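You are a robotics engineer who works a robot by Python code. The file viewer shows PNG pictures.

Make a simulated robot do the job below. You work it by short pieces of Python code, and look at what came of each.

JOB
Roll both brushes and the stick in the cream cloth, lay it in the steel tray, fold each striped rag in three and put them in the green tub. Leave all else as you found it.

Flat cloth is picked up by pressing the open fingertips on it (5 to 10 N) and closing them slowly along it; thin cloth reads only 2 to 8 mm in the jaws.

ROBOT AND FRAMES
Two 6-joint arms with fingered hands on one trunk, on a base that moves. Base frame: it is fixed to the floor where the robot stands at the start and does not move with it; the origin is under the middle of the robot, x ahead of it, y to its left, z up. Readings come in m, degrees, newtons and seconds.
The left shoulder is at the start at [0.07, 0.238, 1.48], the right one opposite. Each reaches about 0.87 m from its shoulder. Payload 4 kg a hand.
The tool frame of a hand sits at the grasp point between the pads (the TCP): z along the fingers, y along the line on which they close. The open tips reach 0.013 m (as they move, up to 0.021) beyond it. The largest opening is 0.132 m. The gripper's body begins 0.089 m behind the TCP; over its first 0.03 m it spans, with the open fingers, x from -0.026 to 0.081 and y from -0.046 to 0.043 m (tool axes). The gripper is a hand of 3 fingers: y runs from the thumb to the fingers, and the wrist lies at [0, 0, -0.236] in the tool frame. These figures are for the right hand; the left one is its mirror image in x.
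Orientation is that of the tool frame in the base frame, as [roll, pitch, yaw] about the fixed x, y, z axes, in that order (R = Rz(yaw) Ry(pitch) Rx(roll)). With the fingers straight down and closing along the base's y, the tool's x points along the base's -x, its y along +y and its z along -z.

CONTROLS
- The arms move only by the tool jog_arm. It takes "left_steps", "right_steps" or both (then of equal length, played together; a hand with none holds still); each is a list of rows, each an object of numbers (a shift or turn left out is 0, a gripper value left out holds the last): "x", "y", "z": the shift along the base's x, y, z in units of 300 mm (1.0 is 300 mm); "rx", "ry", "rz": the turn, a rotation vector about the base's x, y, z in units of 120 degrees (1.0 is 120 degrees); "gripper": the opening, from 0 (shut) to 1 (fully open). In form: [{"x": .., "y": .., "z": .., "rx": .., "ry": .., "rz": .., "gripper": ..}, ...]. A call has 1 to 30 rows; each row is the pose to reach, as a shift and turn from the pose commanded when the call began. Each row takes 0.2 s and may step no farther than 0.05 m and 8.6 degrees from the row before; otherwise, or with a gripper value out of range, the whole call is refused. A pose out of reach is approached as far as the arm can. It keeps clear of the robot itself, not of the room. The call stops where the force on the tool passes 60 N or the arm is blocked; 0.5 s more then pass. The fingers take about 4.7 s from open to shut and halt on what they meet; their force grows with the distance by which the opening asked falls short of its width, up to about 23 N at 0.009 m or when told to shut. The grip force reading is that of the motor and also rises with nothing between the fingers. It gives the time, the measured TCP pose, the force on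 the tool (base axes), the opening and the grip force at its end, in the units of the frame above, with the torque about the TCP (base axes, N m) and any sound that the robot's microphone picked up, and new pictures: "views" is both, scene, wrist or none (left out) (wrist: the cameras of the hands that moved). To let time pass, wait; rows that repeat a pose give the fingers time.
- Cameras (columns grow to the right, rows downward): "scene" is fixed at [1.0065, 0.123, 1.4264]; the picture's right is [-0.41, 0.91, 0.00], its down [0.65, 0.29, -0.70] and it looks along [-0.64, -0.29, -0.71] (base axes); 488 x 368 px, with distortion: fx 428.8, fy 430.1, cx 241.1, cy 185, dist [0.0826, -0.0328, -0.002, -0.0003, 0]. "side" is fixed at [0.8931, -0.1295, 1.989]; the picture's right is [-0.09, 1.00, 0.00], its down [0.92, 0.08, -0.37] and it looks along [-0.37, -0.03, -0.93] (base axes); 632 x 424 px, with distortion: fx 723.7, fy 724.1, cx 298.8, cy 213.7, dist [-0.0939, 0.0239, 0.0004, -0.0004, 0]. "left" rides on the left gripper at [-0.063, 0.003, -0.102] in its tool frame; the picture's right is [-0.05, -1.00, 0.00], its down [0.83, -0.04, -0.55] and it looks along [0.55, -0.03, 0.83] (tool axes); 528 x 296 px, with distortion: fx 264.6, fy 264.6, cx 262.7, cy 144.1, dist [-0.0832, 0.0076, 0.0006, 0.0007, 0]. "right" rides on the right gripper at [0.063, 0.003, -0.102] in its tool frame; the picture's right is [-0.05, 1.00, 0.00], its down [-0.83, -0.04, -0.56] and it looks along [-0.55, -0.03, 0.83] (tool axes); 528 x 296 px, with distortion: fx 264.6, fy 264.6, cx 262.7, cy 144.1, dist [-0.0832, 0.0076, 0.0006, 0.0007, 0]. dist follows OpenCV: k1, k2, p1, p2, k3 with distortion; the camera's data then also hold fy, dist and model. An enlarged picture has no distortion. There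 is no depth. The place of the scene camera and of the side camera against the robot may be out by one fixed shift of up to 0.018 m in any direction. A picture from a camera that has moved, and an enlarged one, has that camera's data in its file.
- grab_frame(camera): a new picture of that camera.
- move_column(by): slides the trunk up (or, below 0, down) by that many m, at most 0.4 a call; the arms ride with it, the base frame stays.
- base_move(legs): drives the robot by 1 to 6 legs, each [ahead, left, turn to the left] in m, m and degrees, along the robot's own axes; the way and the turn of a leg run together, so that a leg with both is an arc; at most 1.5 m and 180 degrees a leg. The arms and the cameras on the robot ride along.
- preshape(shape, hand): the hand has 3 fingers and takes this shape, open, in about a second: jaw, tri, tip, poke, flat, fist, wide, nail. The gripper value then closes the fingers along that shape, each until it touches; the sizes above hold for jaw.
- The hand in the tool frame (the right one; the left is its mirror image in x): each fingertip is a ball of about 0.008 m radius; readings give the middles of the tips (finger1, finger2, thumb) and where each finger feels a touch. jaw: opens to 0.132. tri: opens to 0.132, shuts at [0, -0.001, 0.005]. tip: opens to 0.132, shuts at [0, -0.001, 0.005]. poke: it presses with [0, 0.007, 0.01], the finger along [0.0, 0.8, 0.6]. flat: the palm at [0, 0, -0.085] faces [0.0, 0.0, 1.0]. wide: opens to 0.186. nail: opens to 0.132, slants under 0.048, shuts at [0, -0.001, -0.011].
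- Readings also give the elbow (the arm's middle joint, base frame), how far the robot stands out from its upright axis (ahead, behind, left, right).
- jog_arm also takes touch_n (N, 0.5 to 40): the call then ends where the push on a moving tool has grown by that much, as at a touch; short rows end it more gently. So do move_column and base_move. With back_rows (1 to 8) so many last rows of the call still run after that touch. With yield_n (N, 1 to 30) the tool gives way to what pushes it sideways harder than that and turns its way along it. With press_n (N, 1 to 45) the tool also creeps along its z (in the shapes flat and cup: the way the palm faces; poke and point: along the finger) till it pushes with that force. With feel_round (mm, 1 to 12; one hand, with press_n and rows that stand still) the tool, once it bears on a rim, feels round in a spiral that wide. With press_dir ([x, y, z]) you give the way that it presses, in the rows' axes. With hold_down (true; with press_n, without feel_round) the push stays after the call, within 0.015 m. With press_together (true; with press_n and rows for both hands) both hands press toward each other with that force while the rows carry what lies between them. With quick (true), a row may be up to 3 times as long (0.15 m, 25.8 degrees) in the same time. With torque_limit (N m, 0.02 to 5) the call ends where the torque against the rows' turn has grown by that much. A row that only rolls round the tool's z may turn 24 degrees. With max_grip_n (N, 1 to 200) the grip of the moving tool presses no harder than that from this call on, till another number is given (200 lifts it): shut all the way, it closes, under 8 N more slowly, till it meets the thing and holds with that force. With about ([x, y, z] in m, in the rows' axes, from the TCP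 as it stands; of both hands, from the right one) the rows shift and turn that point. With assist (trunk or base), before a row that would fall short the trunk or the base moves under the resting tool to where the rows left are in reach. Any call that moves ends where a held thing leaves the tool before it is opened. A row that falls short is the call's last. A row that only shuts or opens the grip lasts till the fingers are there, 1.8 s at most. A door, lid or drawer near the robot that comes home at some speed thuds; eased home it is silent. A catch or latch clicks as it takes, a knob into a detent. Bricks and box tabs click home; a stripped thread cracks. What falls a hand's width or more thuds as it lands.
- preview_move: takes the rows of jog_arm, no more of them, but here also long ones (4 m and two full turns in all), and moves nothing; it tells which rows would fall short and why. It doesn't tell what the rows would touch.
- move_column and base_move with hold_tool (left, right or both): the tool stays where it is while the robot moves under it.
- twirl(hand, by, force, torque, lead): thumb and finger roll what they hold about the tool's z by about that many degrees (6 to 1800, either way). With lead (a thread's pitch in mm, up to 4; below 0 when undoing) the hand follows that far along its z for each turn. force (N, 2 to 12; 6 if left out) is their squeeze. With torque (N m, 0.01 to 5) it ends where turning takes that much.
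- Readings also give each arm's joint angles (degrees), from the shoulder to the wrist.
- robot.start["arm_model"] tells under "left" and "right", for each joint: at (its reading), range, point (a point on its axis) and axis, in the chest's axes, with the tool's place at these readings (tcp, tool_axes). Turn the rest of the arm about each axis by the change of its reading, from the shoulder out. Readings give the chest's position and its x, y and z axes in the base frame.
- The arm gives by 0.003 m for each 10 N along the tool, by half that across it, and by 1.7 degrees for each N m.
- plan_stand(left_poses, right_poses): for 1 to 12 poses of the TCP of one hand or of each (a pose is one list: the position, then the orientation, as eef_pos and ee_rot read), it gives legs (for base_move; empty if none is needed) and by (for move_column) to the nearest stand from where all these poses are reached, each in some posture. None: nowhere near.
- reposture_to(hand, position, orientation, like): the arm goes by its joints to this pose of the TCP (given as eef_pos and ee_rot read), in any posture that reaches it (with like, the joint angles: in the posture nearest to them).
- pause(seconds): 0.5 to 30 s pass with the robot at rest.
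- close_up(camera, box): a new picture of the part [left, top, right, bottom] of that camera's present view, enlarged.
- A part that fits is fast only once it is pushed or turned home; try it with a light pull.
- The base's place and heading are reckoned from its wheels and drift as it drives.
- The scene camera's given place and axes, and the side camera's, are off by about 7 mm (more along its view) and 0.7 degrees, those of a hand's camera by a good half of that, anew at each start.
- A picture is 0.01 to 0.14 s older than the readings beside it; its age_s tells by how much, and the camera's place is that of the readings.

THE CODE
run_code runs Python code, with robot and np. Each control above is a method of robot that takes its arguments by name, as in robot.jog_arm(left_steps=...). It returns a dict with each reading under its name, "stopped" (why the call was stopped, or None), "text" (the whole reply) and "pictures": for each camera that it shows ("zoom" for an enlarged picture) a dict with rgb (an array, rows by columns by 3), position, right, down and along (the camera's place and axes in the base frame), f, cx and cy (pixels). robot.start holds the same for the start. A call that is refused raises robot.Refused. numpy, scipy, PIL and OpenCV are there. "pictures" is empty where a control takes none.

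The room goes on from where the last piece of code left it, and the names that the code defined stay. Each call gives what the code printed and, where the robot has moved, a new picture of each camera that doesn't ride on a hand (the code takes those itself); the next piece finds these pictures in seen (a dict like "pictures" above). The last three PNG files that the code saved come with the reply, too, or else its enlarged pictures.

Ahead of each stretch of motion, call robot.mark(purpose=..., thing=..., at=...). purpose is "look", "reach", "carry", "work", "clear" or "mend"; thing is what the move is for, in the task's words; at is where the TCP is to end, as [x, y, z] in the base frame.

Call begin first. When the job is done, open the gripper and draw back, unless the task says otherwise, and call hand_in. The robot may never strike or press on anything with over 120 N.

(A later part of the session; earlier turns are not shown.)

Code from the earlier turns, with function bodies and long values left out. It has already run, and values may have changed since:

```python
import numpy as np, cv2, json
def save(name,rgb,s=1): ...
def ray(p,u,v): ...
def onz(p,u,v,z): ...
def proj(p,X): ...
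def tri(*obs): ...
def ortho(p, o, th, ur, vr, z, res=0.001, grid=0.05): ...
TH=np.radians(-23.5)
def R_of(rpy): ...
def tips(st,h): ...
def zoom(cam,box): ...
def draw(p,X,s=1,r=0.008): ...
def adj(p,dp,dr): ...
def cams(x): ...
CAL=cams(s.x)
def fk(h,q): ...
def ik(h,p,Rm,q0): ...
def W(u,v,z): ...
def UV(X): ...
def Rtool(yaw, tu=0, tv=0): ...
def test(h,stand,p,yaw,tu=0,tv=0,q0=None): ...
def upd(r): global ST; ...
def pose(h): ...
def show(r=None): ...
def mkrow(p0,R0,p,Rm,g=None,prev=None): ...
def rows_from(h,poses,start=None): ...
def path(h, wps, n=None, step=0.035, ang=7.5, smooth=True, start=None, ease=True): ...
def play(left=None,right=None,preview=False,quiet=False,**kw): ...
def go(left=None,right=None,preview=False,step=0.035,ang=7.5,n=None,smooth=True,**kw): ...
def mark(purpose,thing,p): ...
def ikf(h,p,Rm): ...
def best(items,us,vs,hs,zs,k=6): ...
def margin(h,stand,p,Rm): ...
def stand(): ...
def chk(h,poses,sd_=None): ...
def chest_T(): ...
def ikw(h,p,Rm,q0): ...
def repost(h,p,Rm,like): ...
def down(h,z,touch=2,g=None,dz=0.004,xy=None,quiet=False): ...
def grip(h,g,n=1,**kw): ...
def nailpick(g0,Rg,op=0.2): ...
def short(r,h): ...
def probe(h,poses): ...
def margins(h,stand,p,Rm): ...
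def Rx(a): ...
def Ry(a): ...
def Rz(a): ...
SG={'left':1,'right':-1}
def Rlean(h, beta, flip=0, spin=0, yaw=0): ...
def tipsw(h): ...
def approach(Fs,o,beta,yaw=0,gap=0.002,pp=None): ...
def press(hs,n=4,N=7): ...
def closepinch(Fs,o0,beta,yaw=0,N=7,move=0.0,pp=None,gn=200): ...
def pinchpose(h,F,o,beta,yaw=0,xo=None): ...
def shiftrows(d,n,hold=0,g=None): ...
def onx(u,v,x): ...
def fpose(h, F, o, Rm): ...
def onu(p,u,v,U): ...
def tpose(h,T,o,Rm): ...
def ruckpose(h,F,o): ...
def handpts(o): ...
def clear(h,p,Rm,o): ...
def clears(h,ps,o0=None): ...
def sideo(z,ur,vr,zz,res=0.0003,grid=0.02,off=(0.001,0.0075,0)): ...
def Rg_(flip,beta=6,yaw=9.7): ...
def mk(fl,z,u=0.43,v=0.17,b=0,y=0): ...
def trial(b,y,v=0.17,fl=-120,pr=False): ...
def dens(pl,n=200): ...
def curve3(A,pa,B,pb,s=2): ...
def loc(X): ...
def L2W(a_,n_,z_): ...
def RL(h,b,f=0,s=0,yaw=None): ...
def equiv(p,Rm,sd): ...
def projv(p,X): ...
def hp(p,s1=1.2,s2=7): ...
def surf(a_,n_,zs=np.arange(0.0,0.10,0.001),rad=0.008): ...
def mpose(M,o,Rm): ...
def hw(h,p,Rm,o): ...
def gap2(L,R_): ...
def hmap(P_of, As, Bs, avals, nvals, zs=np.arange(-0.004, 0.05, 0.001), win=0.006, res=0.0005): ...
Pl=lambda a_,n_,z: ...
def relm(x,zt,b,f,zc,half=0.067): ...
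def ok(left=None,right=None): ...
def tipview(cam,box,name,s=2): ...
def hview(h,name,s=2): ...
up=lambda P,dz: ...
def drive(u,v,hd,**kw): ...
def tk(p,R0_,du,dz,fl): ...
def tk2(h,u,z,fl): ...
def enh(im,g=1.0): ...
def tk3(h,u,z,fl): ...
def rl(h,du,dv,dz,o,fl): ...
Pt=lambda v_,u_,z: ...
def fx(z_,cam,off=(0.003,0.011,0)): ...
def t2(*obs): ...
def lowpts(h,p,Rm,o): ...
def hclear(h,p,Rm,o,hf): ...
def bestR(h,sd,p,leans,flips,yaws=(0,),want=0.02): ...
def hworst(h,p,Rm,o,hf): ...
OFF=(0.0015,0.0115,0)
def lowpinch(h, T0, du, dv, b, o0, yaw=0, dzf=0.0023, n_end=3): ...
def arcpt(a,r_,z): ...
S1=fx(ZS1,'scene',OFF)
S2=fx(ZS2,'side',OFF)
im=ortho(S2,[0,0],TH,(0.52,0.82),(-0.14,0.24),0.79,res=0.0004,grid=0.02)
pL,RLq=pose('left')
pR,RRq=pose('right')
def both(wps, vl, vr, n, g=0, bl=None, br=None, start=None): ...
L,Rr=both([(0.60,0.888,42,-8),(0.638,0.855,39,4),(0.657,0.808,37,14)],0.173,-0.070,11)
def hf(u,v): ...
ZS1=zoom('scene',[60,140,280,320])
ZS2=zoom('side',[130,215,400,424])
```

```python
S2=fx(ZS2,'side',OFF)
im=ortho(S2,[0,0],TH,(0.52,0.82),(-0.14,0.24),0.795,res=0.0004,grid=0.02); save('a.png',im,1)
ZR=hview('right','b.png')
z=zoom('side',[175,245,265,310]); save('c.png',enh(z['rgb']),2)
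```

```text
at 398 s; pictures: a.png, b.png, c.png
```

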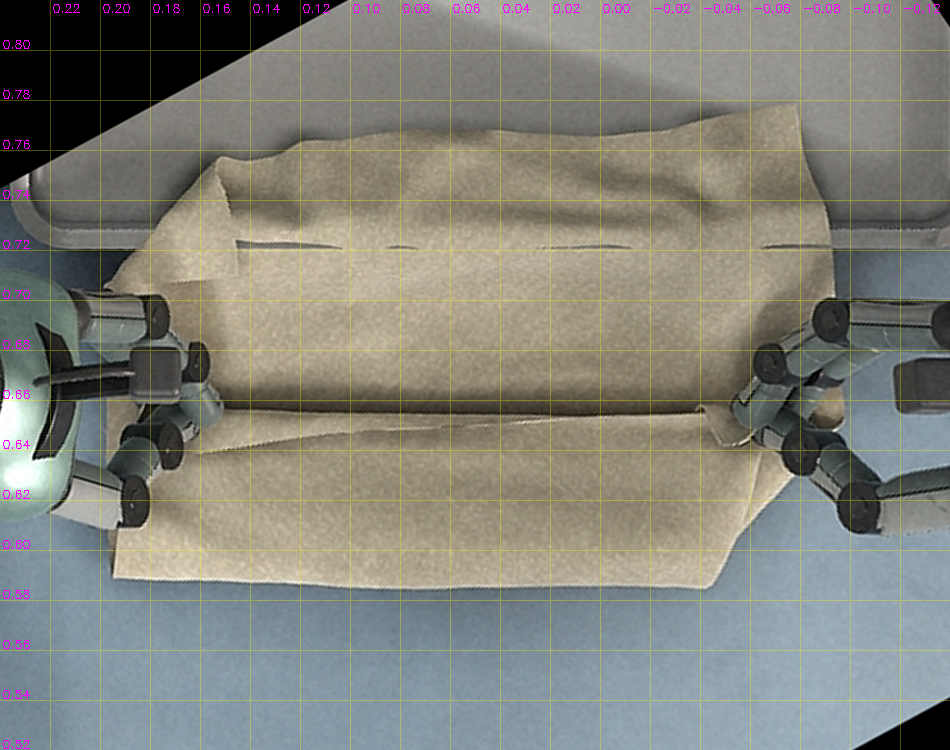

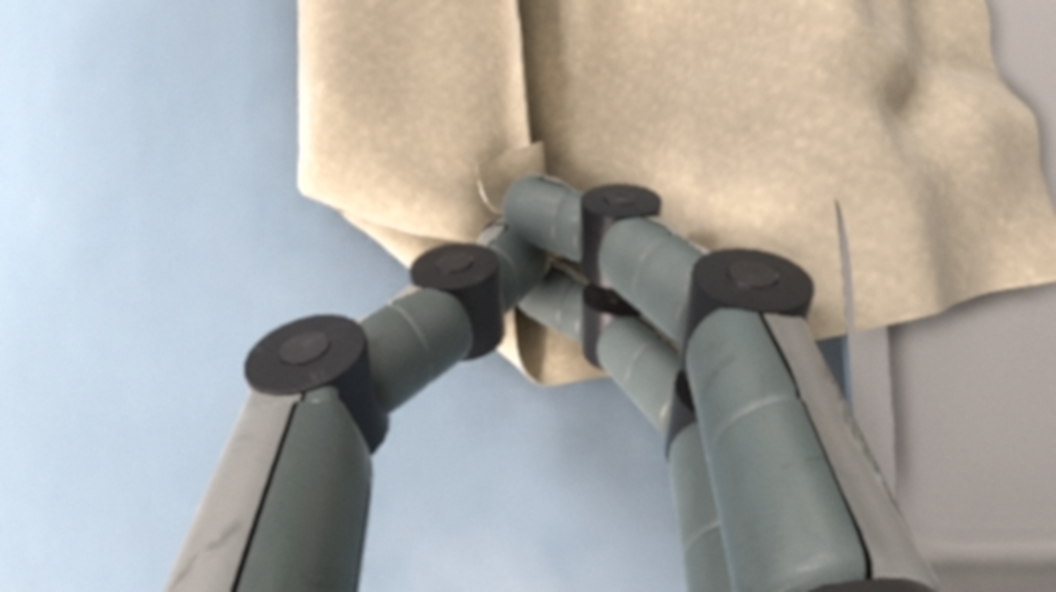

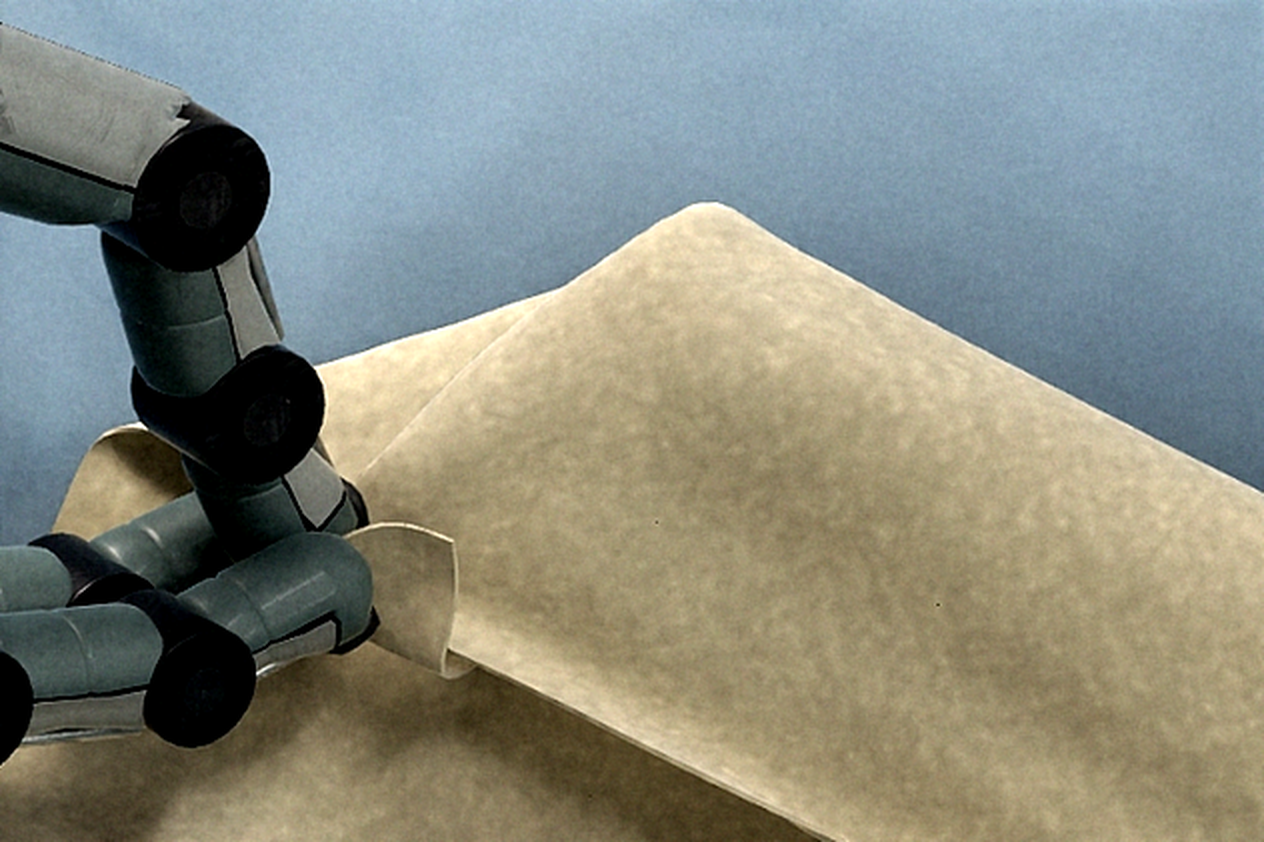

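```python
pL,RLq=pose('left'); pR,RRq=pose('right'); o=0.026; g=o/0.132
mark('clear','cream cloth (let go of the flap)',(0.655,0.18,0.84))
out={}
for h,p0,R0,v_ in (('left',pL,RLq,0.118),('right',pR,RRq,-0.022)):
    s_=SG[h]; Rm=Rlean(h,48,-8)
    pe=tpose(h,(0.657,v_,0.7965),o,Rm)
    rows=[(p0+[-0.002*i,0,0.001*i],R0,g) for i in range(1,5)]
    rows+=path(h,[(p0+[-0.008,s_*0.012,0.032],Rlean(h,40,5),g),(pe+[0.003,s_*0.01,0.036],Rm,g),(pe,Rm,g)],n=10,start=rows[-1][:2])
    out[h]=rows; print(chk(h,rows),(pe+np.array([[0.012,0.008+o/2,0.005],[-0.012,0.008+o/2,0.005],[0,-0.009-o/2,0.004]])@Rm.T).round(3).tolist(),[round(hclear(h,p,R_,o,hf)*1000) for p,R_,g_ in rows])
if ok(out['left'],out['right']): r=play(left=out['left'],right=out['right'])
ZS2=zoom('side',[130,215,400,424]); save('b.png',enh(ZS2['rgb']),2); ZL=hview('left','c.png'); ZR=hview('right','a.png')
```

```text
(0.017, 'far', 0) [[0.701, 0.125, 0.793], [0.698, 0.109, 0.811], [0.657, 0.118, 0.796]] [-4, 2, 3, 6, 12, 23, 33, 32, 25, 19, 11, 1, -13, -23]
(0.018, 'far', 0) [[0.698, -0.013, 0.811], [0.701, -0.029, 0.793], [0.657, -0.022, 0.796]] [-4, 2, 3, 5, 12, 22, 32, 32, 24, 15, 11, 1, -13, -23]
left uvz [0.6776 0.1208 0.8021] z [ 0.09 -0.74 -0.66] y [ 0.99 -0.    0.14] open 0.027 gf 0.0 F [1.9 0.7 2.8] q [30.6, 1.8, 0.0, 57.8, 49.9, -84.4, -8.3]
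right uvz [ 0.6773 -0.025   0.8025] z [ 0.09  0.75 -0.66] y [ 0.99 -0.    0.14] open 0.0264 gf 0.2 F [-1.2 -1.5  1.1] q [30.2, 0.6, 0.0, 58.4, 49.1, -83.8, -7.2]
t 401.8 stopped None chest [0.084 0.04  1.26 ] base [0.0912, 0.0031, -23.5]
  | left joints allow a turn about the tool's z of: [160.0, -180.0]
  | right joints allow a turn about the tool's z of: [180.0, -160.0]
at 402 s; pictures: scene, side, b.png, c.png, a.png
```

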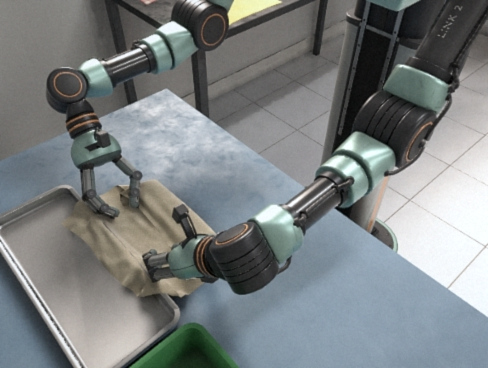

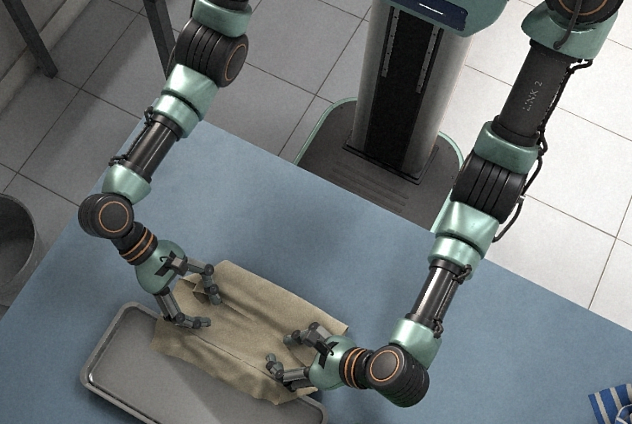

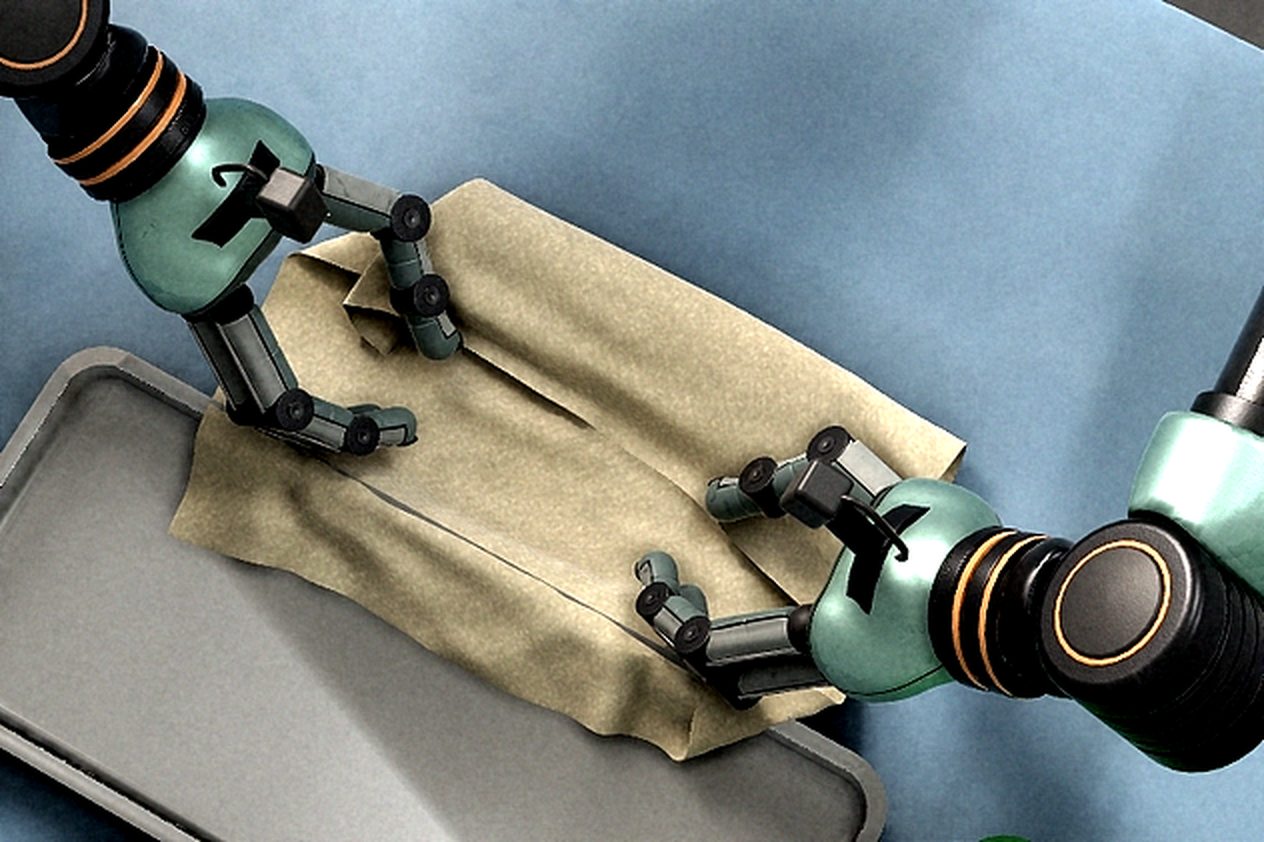

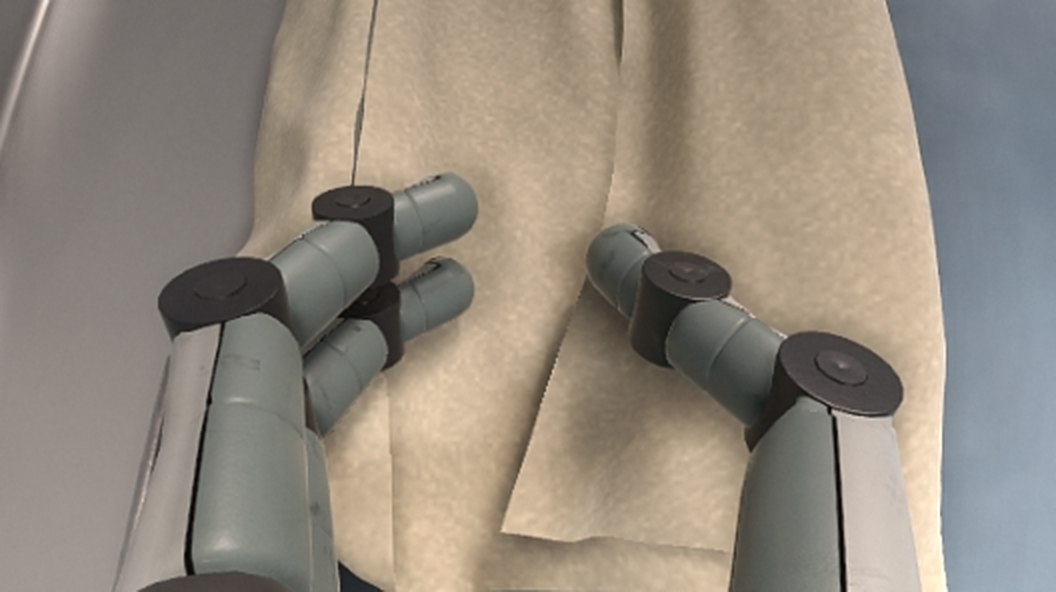

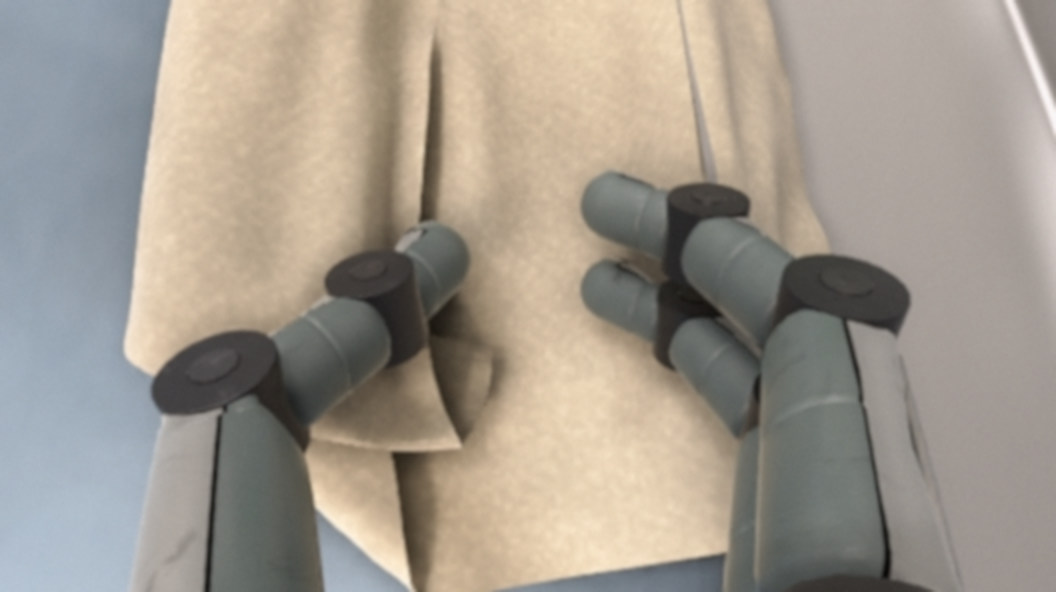

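```python
pL,RLq=pose('left'); pR,RRq=pose('right')
mark('work','cream cloth (slide it clear of the tray)',(0.583,0.121,0.799))
d=[(0.002,0.0015),(0.004,0.003),(0.005,0.0035),(0.008,0.0035),(0.016,0.0035),(0.028,0.0035),(0.042,0.0035),(0.056,0.0035),(0.07,0.0035),(0.083,0.0035),(0.092,0.0035),(0.096,0.0035)]
L=[(pL-[a,0,b],RLq,g) for a,b in d]; Rr=[(pR-[a,0,b],RRq,g) for a,b in d]
if ok(L,Rr): r=play(left=L,right=Rr,press_n=3,press_dir=[0,0,-1])
print(tipsw('left'),tipsw('right'))
ZS2=zoom('side',[130,200,400,400]); save('b.png',enh(ZS2['rgb']),2); ZL=hview('left','c.png'); ZR=hview('right','a.png')
```

```text
left uvz [0.581  0.1213 0.8006] z [ 0.09 -0.74 -0.67] y [ 0.99 -0.    0.14] open 0.027 gf 0.0 F [2.1 0.7 2.8] q [11.0, 2.6, 0.0, 85.7, 50.4, -89.4, -1.5]
right uvz [ 0.5817 -0.0249  0.7987] z [ 0.1   0.74 -0.66] y [ 0.99 -0.    0.14] open 0.0267 gf 0.1 F [-0.4 -1.1  4. ] q [10.8, 0.8, 0.0, 85.5, 48.9, -88.6, -1.3]
t 404.5 stopped None chest [0.083 0.04  1.26 ] base [0.0912, 0.0031, -23.5]
  | right_touch: [-, [-0.0162, 0.0212, 0.0146], -]
  | left joints allow a turn about the tool's z of: [170.0, -170.0]
  | right joints allow a turn about the tool's z of: [170.0, -170.0]
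[[0.60123299 0.10878816 0.80867555]
 [0.6032076  0.12548426 0.79234304]
 [0.55976487 0.11805772 0.79436435]] [[ 0.60189002 -0.01365806  0.80733789]
 [ 0.60439253 -0.02832831  0.78950614]
 [ 0.56028196 -0.02200593  0.79224576]]
at 405 s; pictures: scene, side, b.png, c.png, a.png
```

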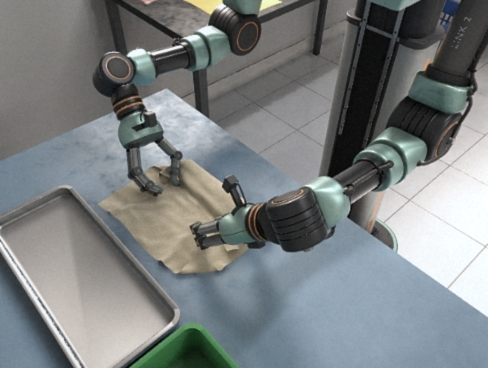

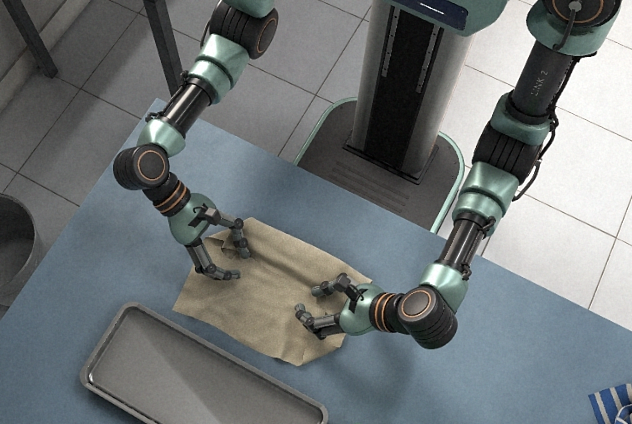

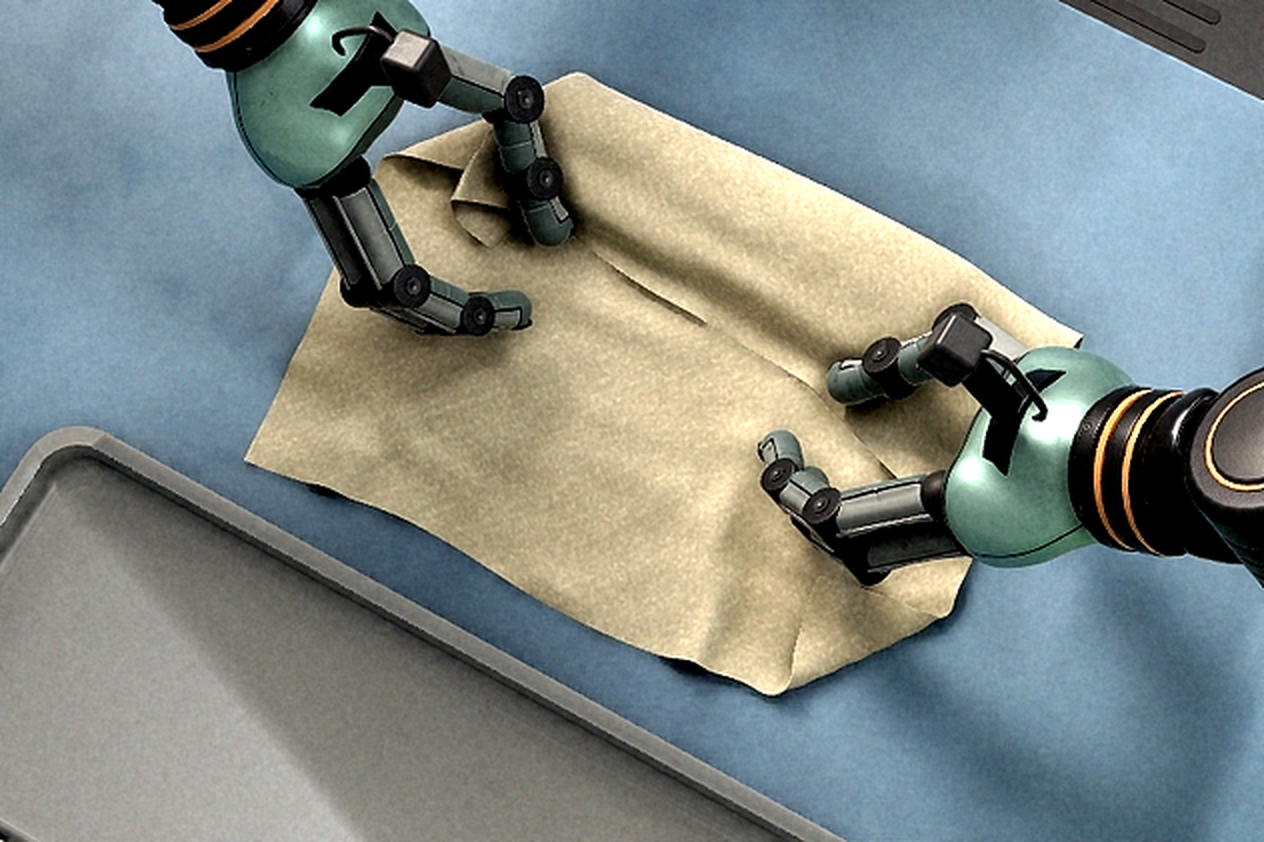

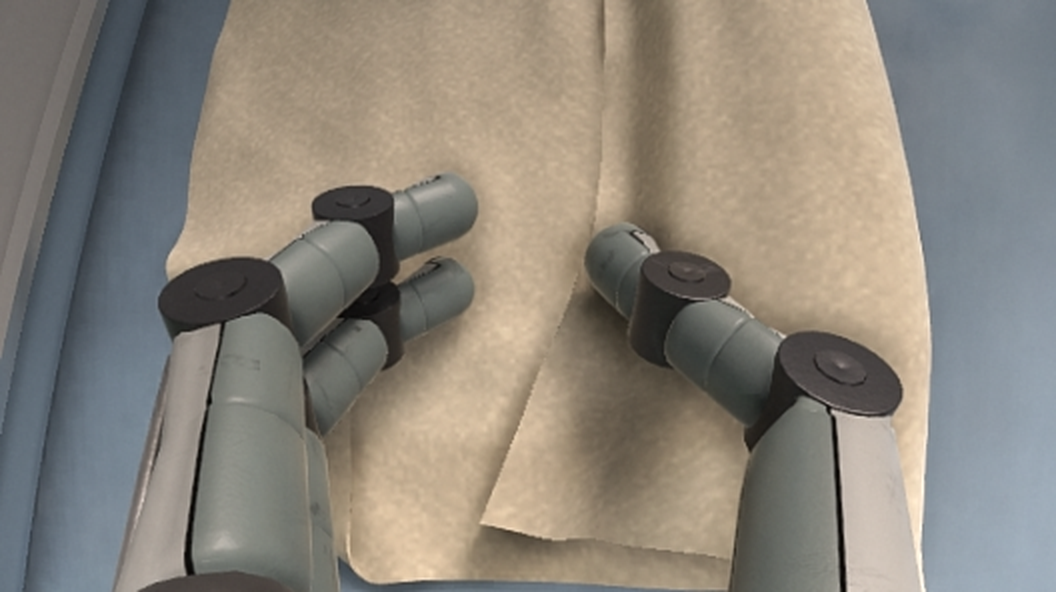

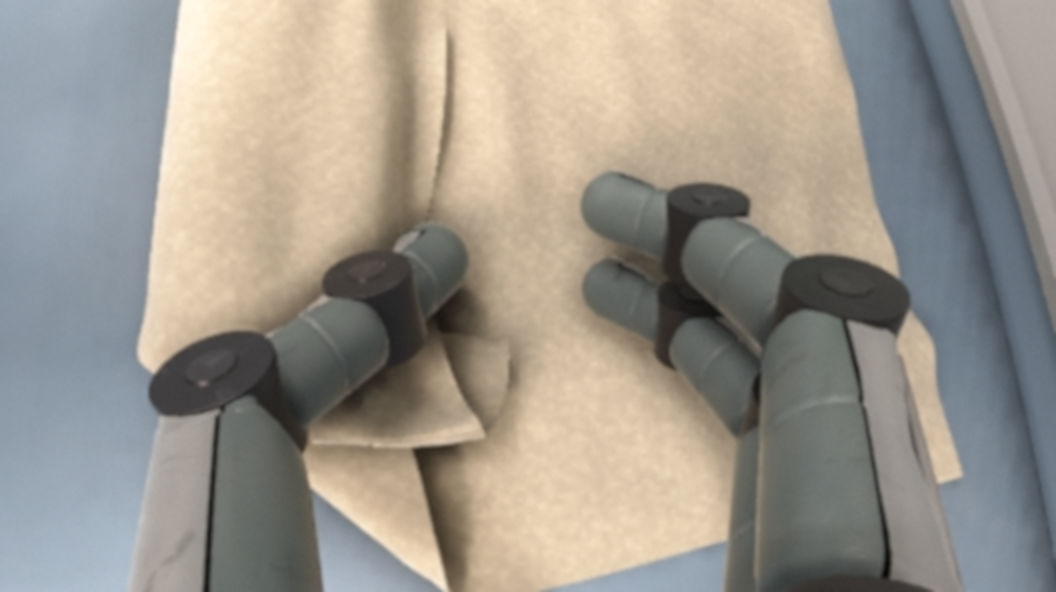

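```python
S2=fx(ZS2,'side',OFF)
im=ortho(S2,[0,0],TH,(0.45,0.75),(-0.14,0.24),0.782,res=0.0004,grid=0.02); save('a.png',im,1)
ZLa=adj(ZL,*CAL['left'])
print('far R corner',UV(onz(ZR,962/2,476/2,0.782)).round(4),UV(onz(S2,246/2,460/2,0.782)).round(4))
print('edge R',[UV(onz(ZR,x/2,y/2,0.782)).round(4).tolist() for x,y in [(936,350),(895,255),(860,130),(830,5)]])
print('edge L',[UV(onz(ZLa,x/2,y/2,0.782)).round(4).tolist() for x,y in [(168,268),(187,210),(205,100),(230,5)]])
```

```text
far R corner [ 0.7009 -0.0793  0.782 ] [ 0.7018 -0.0812  0.782 ]
edge R [[0.7, -0.0444, 0.782], [0.6927, -0.016, 0.782], [0.6906, 0.0255, 0.782], [0.6916, 0.0747, 0.782]]
edge L [[0.6891, 0.1159, 0.782], [0.6867, 0.0973, 0.782], [0.6895, 0.0584, 0.782], [0.6893, 0.0196, 0.782]]
at 405 s; pictures: a.png
```

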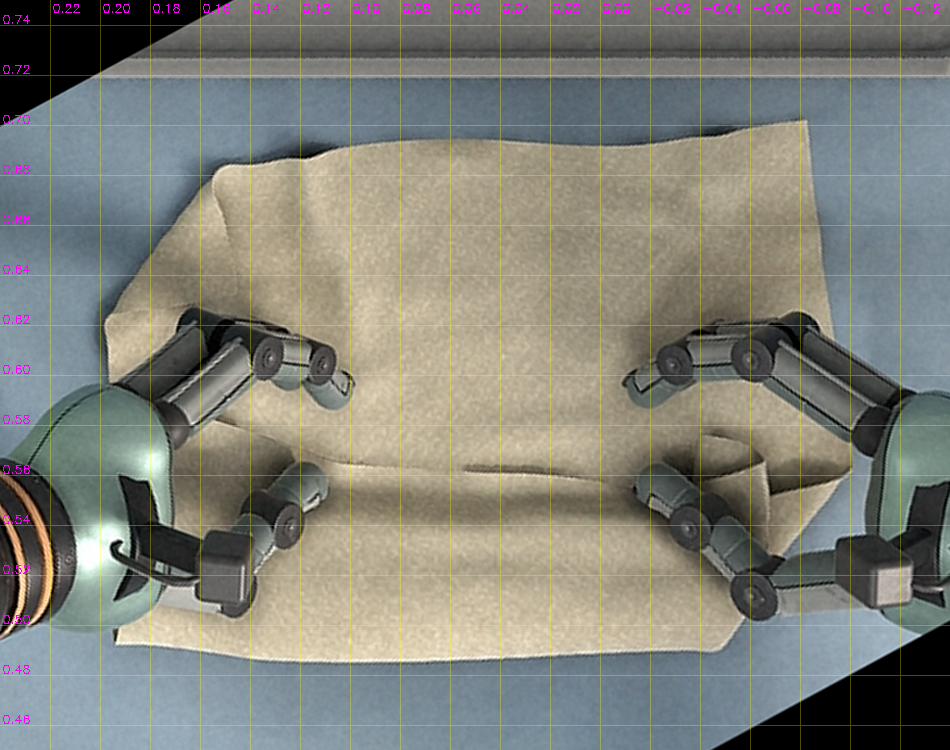

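```python
mark('reach','cream cloth (far edge)',(0.655,0.133,0.80))
o=0.030; g=o/0.132; b=50; out={}; T0s={}
f0=-np.degrees(np.arcsin((0.012*np.sin(np.radians(b))+0.0007-0.0023)/(0.017+o)))
for h,F in (('left',(0.678,0.135)),('right',(0.691,-0.052))):
    p0,R0=pose(h); Rm=Rlean(h,b,f0)
    pe=fpose(h,(F[0],F[1],0.7888),o,Rm)
    rows=path(h,[(p0+[0.008,0,0.018],R0,g),(pe+[-0.006,0,0.02],Rm,g),(pe+[0,0,0.004],Rm,g)],n=7)+[(pe+[0,0,0.0015],Rm,g),(pe,Rm,g)]
    T0s[h]=pe+Rm@np.array([0,-0.009-o/2,0.004]); out[h]=rows; print(chk(h,rows),T0s[h].round(4))
if ok(out['left'],out['right']): r=play(left=out['left'],right=out['right'])
print(tipsw('left'),tipsw('right'))
ZL=hview('left','c.png'); ZR=hview('right','a.png')
```

```text
(0.057, 'far', 8) [0.63   0.1281 0.7909]
(0.046, 'far', 8) [ 0.643  -0.0451  0.7909]
left uvz [0.6535 0.1311 0.7979] z [ 0.1  -0.77 -0.63] y [ 0.99 -0.    0.16] open 0.0307 gf 0.0 F [1.9 0.8 4. ] q [25.0, 3.9, 0.0, 64.3, 54.1, -85.0, -9.0]
right uvz [ 0.6663 -0.0482  0.7978] z [ 0.1   0.77 -0.64] y [ 0.99 -0.    0.16] open 0.0304 gf 0.1 F [-1.6 -1.4  3.8] q [27.4, 3.8, 0.0, 60.5, 53.9, -84.0, -9.7]
t 406.6 stopped None chest [0.084 0.04  1.26 ] base [0.0912, 0.0031, -23.5]
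  | left_touch: [-, [0.0162, 0.023, 0.0158], -]
  | right_touch: [-, [-0.0161, 0.0225, 0.0139], -]
  | left joints allow a turn about the tool's z of: [160.0, -180.0]
  | right joints allow a turn about the tool's z of: [180.0, -160.0]
[[0.67557651 0.11938454 0.80801146]
 [0.67836138 0.13524492 0.78994124]
 [0.6311909  0.12809486 0.79141183]] [[ 0.68776401 -0.03613225  0.8073376 ]
 [ 0.69146618 -0.05261401  0.78981174]
 [ 0.64319874 -0.04498502  0.79150106]]
at 407 s; pictures: scene, side, c.png, a.png
```

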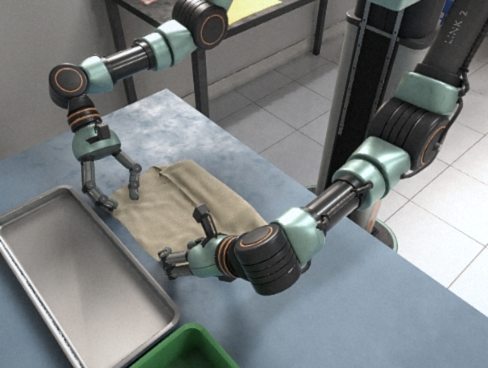

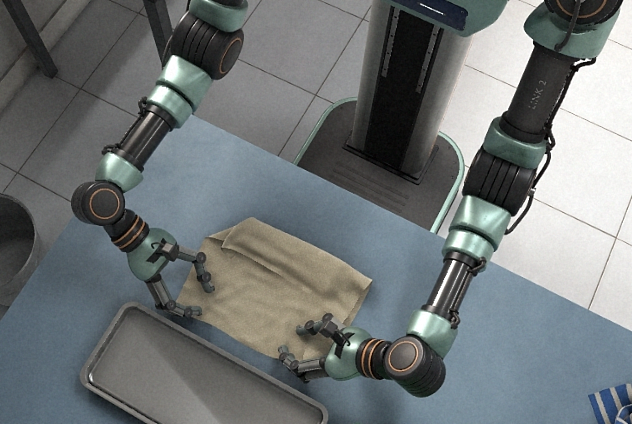

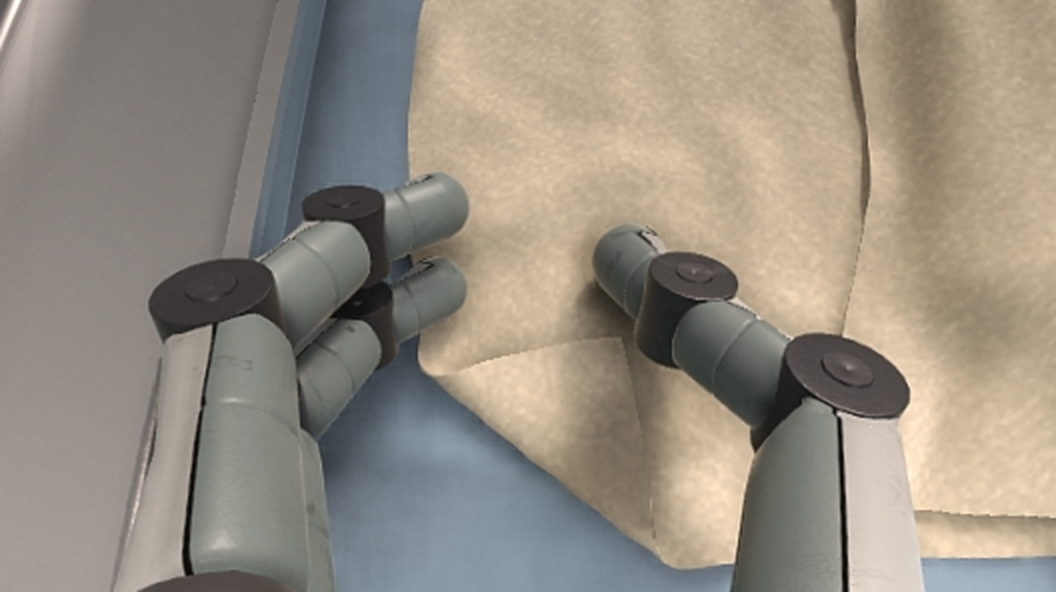

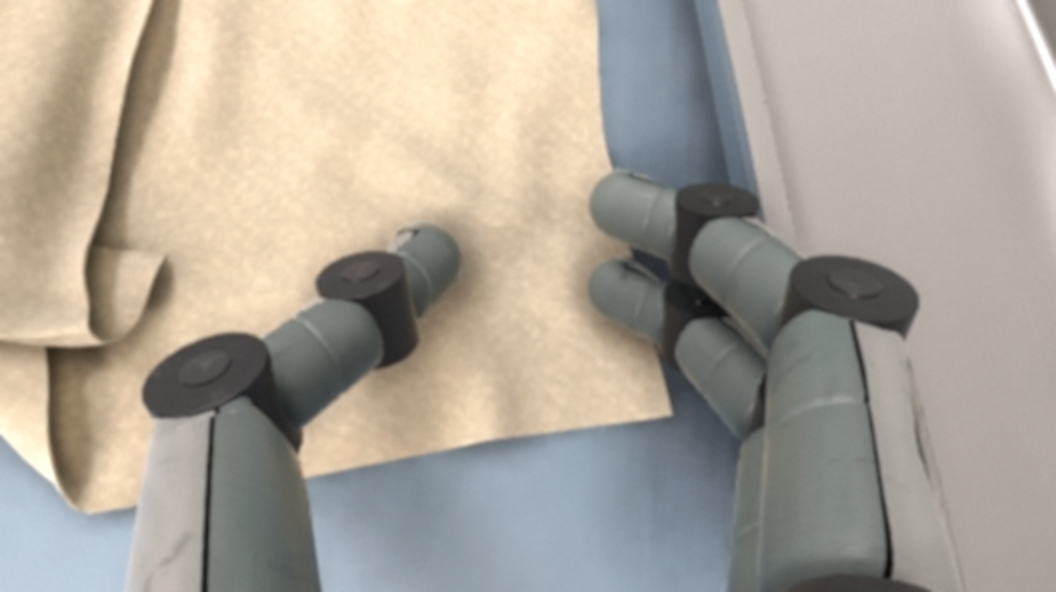

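```python
mark('work','cream cloth (pinch up the far edge)',(0.64,0.131,0.83))
out={}
for h in ('left','right'):
    rows=lowpinch(h,T0s[h]+[0,0,-0.0002],0.004,0,50,0.030,n_end=3)
    pe,Re,_=rows[-1]
    rows+=[(pe+[-0.001,0,0.004],Re,0),(pe+[-0.003,0,0.012],Re,0),(pe+[-0.007,0,0.023],Re,0),(pe+[-0.01,0,0.03],Re,0)]
    out[h]=rows
if ok(out['left'],out['right']): r=play(left=out['left'],right=out['right'],max_grip_n=16)
ZS2=zoom('side',[130,200,400,400]); save('b.png',enh(ZS2['rgb']),2); ZL=hview('left','c.png'); ZR=hview('right','a.png')
```

```text
left uvz [0.6316 0.1309 0.8262] z [ 0.28 -0.77 -0.57] y [ 0.9  -0.    0.44] open 0.0 gf 3.0 F [2.3 0.6 2.7] q [12.0, 5.1, 0.0, 84.9, 57.1, -78.1, -15.7]
right uvz [ 0.6432 -0.0481  0.8261] z [ 0.29  0.77 -0.57] y [ 0.9  -0.    0.45] open 0.0 gf 3.5 F [-1.3 -0.9  0.9] q [13.7, 4.9, 0.0, 82.8, 56.7, -77.4, -15.8]
t 410.4 stopped None chest [0.084 0.04  1.26 ] base [0.0912, 0.0031, -23.5]
  | left joints allow a turn about the tool's z of: [150.0, -180.0]
  | right joints allow a turn about the tool's z of: [180.0, -150.0]
at 411 s; pictures: scene, side, b.png, c.png, a.png
```

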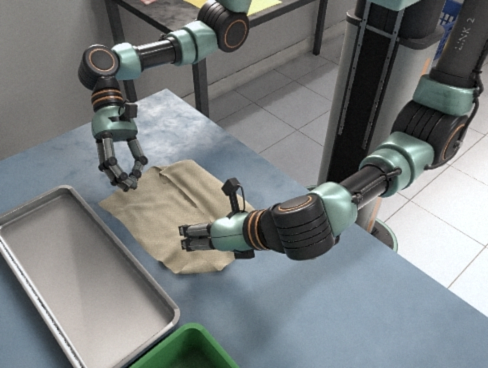

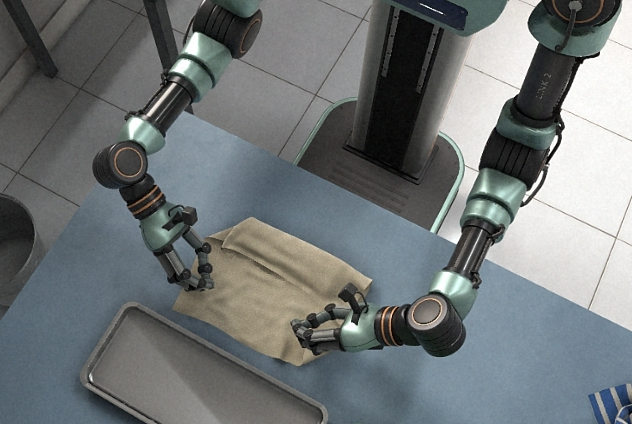

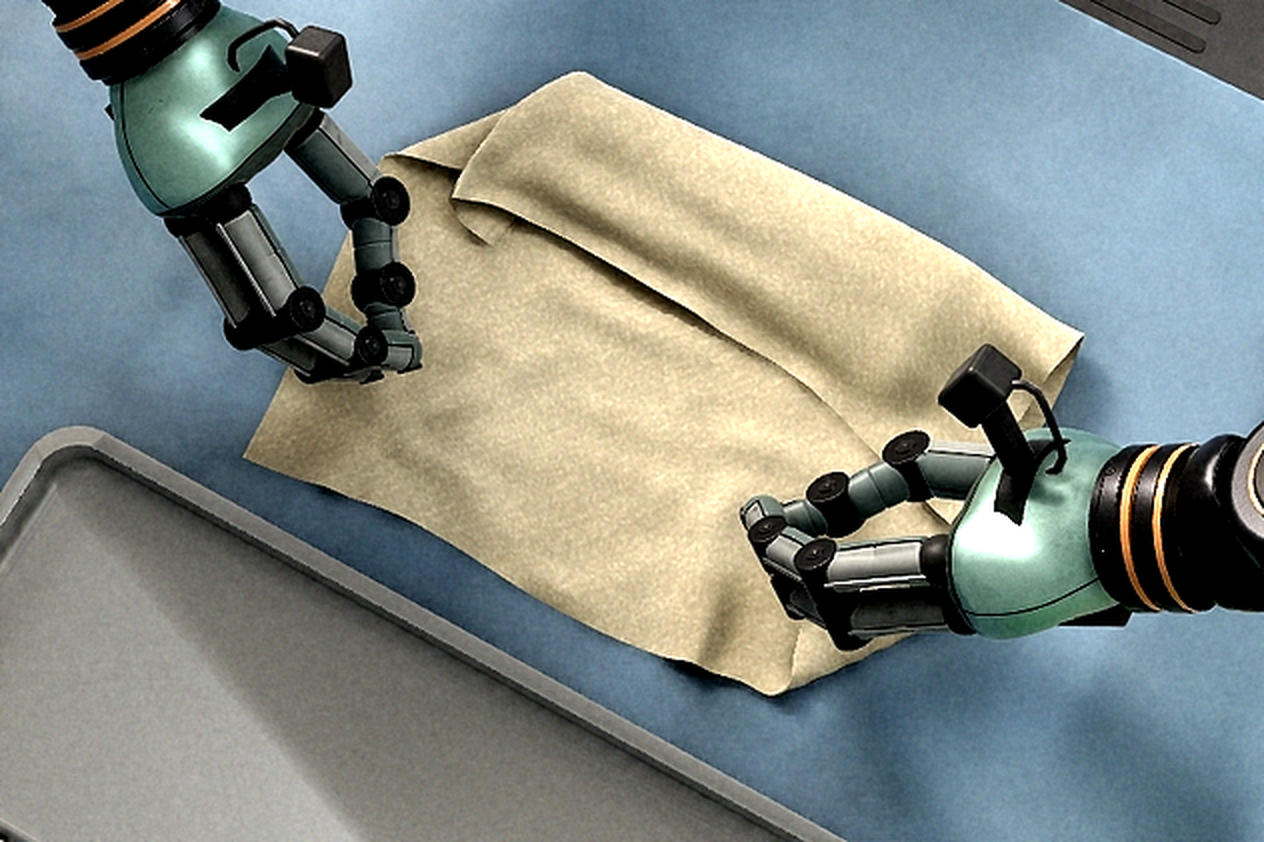

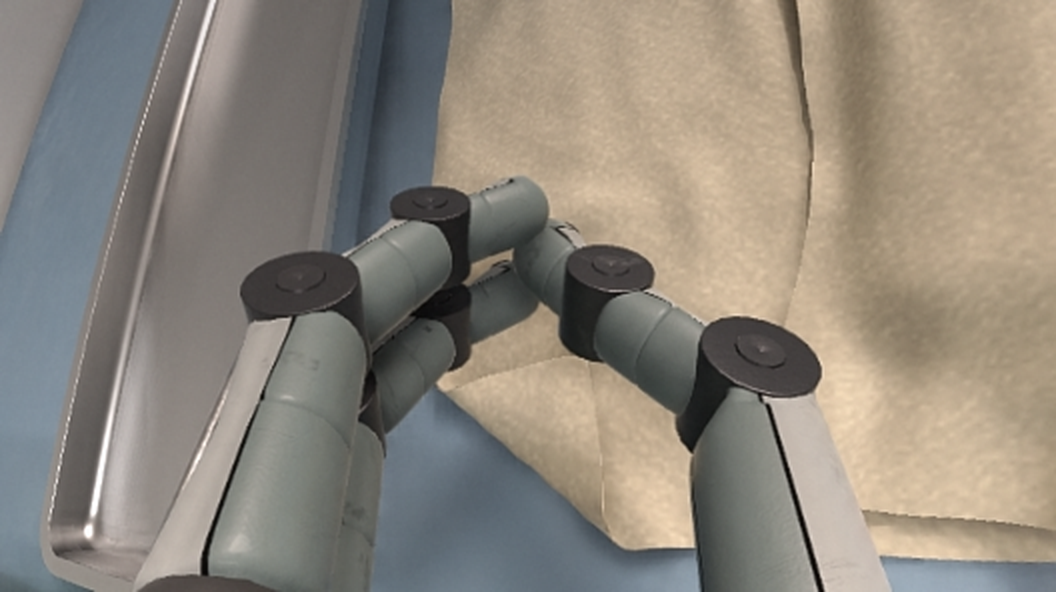

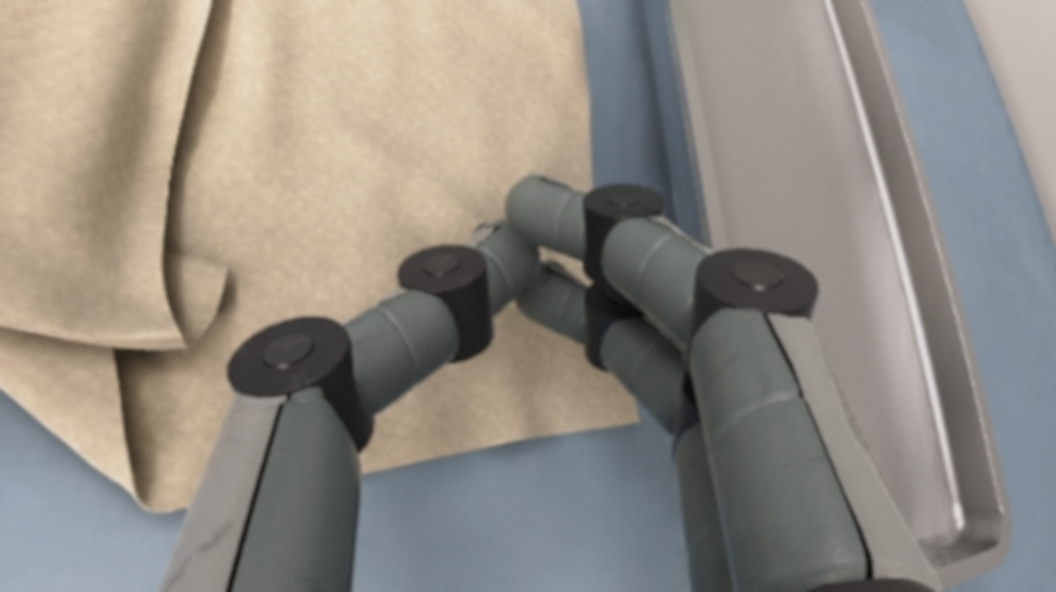

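```python
mark('mend','cream cloth (far edge, pinch again)',(0.655,0.133,0.80))
o=0.030; g=o/0.132; b=63; out={}; T0s={}; DZ=0.0018
f0=-np.degrees(np.arcsin((0.012*np.sin(np.radians(b))+0.0005-DZ)/(0.017+o)))
for h,F in (('left',(0.676,0.133)),('right',(0.688,-0.052))):
    p0,R0=pose(h); Rm=Rlean(h,b,f0)
    pe=fpose(h,(F[0],F[1],0.7877),o,Rm)
    rows=path(h,[(pe+[0,0,0.014],Rm,g),(pe+[0,0,0.005],Rm,g)],n=6)+[(pe+[0,0,0.002],Rm,g),(pe,Rm,g)]
    T0s[h]=pe+Rm@np.array([0,-0.009-o/2,0.004]); out[h]=rows; X,r_=lowpts(h,pe,Rm,o); print(chk(h,rows),T0s[h].round(4),np.sort(X[:,2]-r_)[:8].round(4))
if ok(out['left'],out['right']): r=play(left=out['left'],right=out['right'])
print(tipsw('left'),tipsw('right'))
ZL=hview('left','c.png'); ZR=hview('right','a.png')
```

```text
(0.028, 'far', 7) [0.6277 0.1284 0.7892] [0.7782 0.7784 0.7801 0.7806 0.7818 0.783  0.7835 0.7851]
(0.018, 'far', 7) [ 0.6397 -0.0474  0.7892] [0.7782 0.7784 0.7801 0.7806 0.7818 0.783  0.7835 0.7851]
left uvz [0.6507 0.1325 0.7963] z [ 0.1  -0.89 -0.44] y [0.98 0.01 0.2 ] open 0.0301 gf 0.1 F [2.6 0.4 6.5] q [27.4, 6.8, 0.0, 51.4, 70.5, -83.6, -22.3]
right uvz [ 0.6634 -0.0514  0.7964] z [ 0.09  0.89 -0.44] y [0.98 0.   0.2 ] open 0.0295 gf 0.0 F [-2.1 -2.3  4.9] q [31.0, 6.8, 0.0, 45.6, 70.5, -83.2, -24.6]
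t 414.0 stopped None chest [0.083 0.04  1.26 ] base [0.0912, 0.0031, -23.5]
  | left_touch: [-, -, [0.0044, -0.0267, 0.0137]]
  | right_touch: [-, -, [-0.005, -0.0256, 0.0146]]
  | left joints allow a turn about the tool's z of: [150.0, -190.0]
  | right joints allow a turn about the tool's z of: [190.0, -140.0]
[[0.6715172  0.12187756 0.80922676]
 [0.67667605 0.13336516 0.7884188 ]
 [0.62789835 0.12897198 0.78936007]] [[ 0.68438822 -0.04159623  0.80945466]
 [ 0.68895887 -0.05183067  0.78810811]
 [ 0.64211874 -0.04780513  0.79030054]]
at 414 s; pictures: scene, side, c.png, a.png
```

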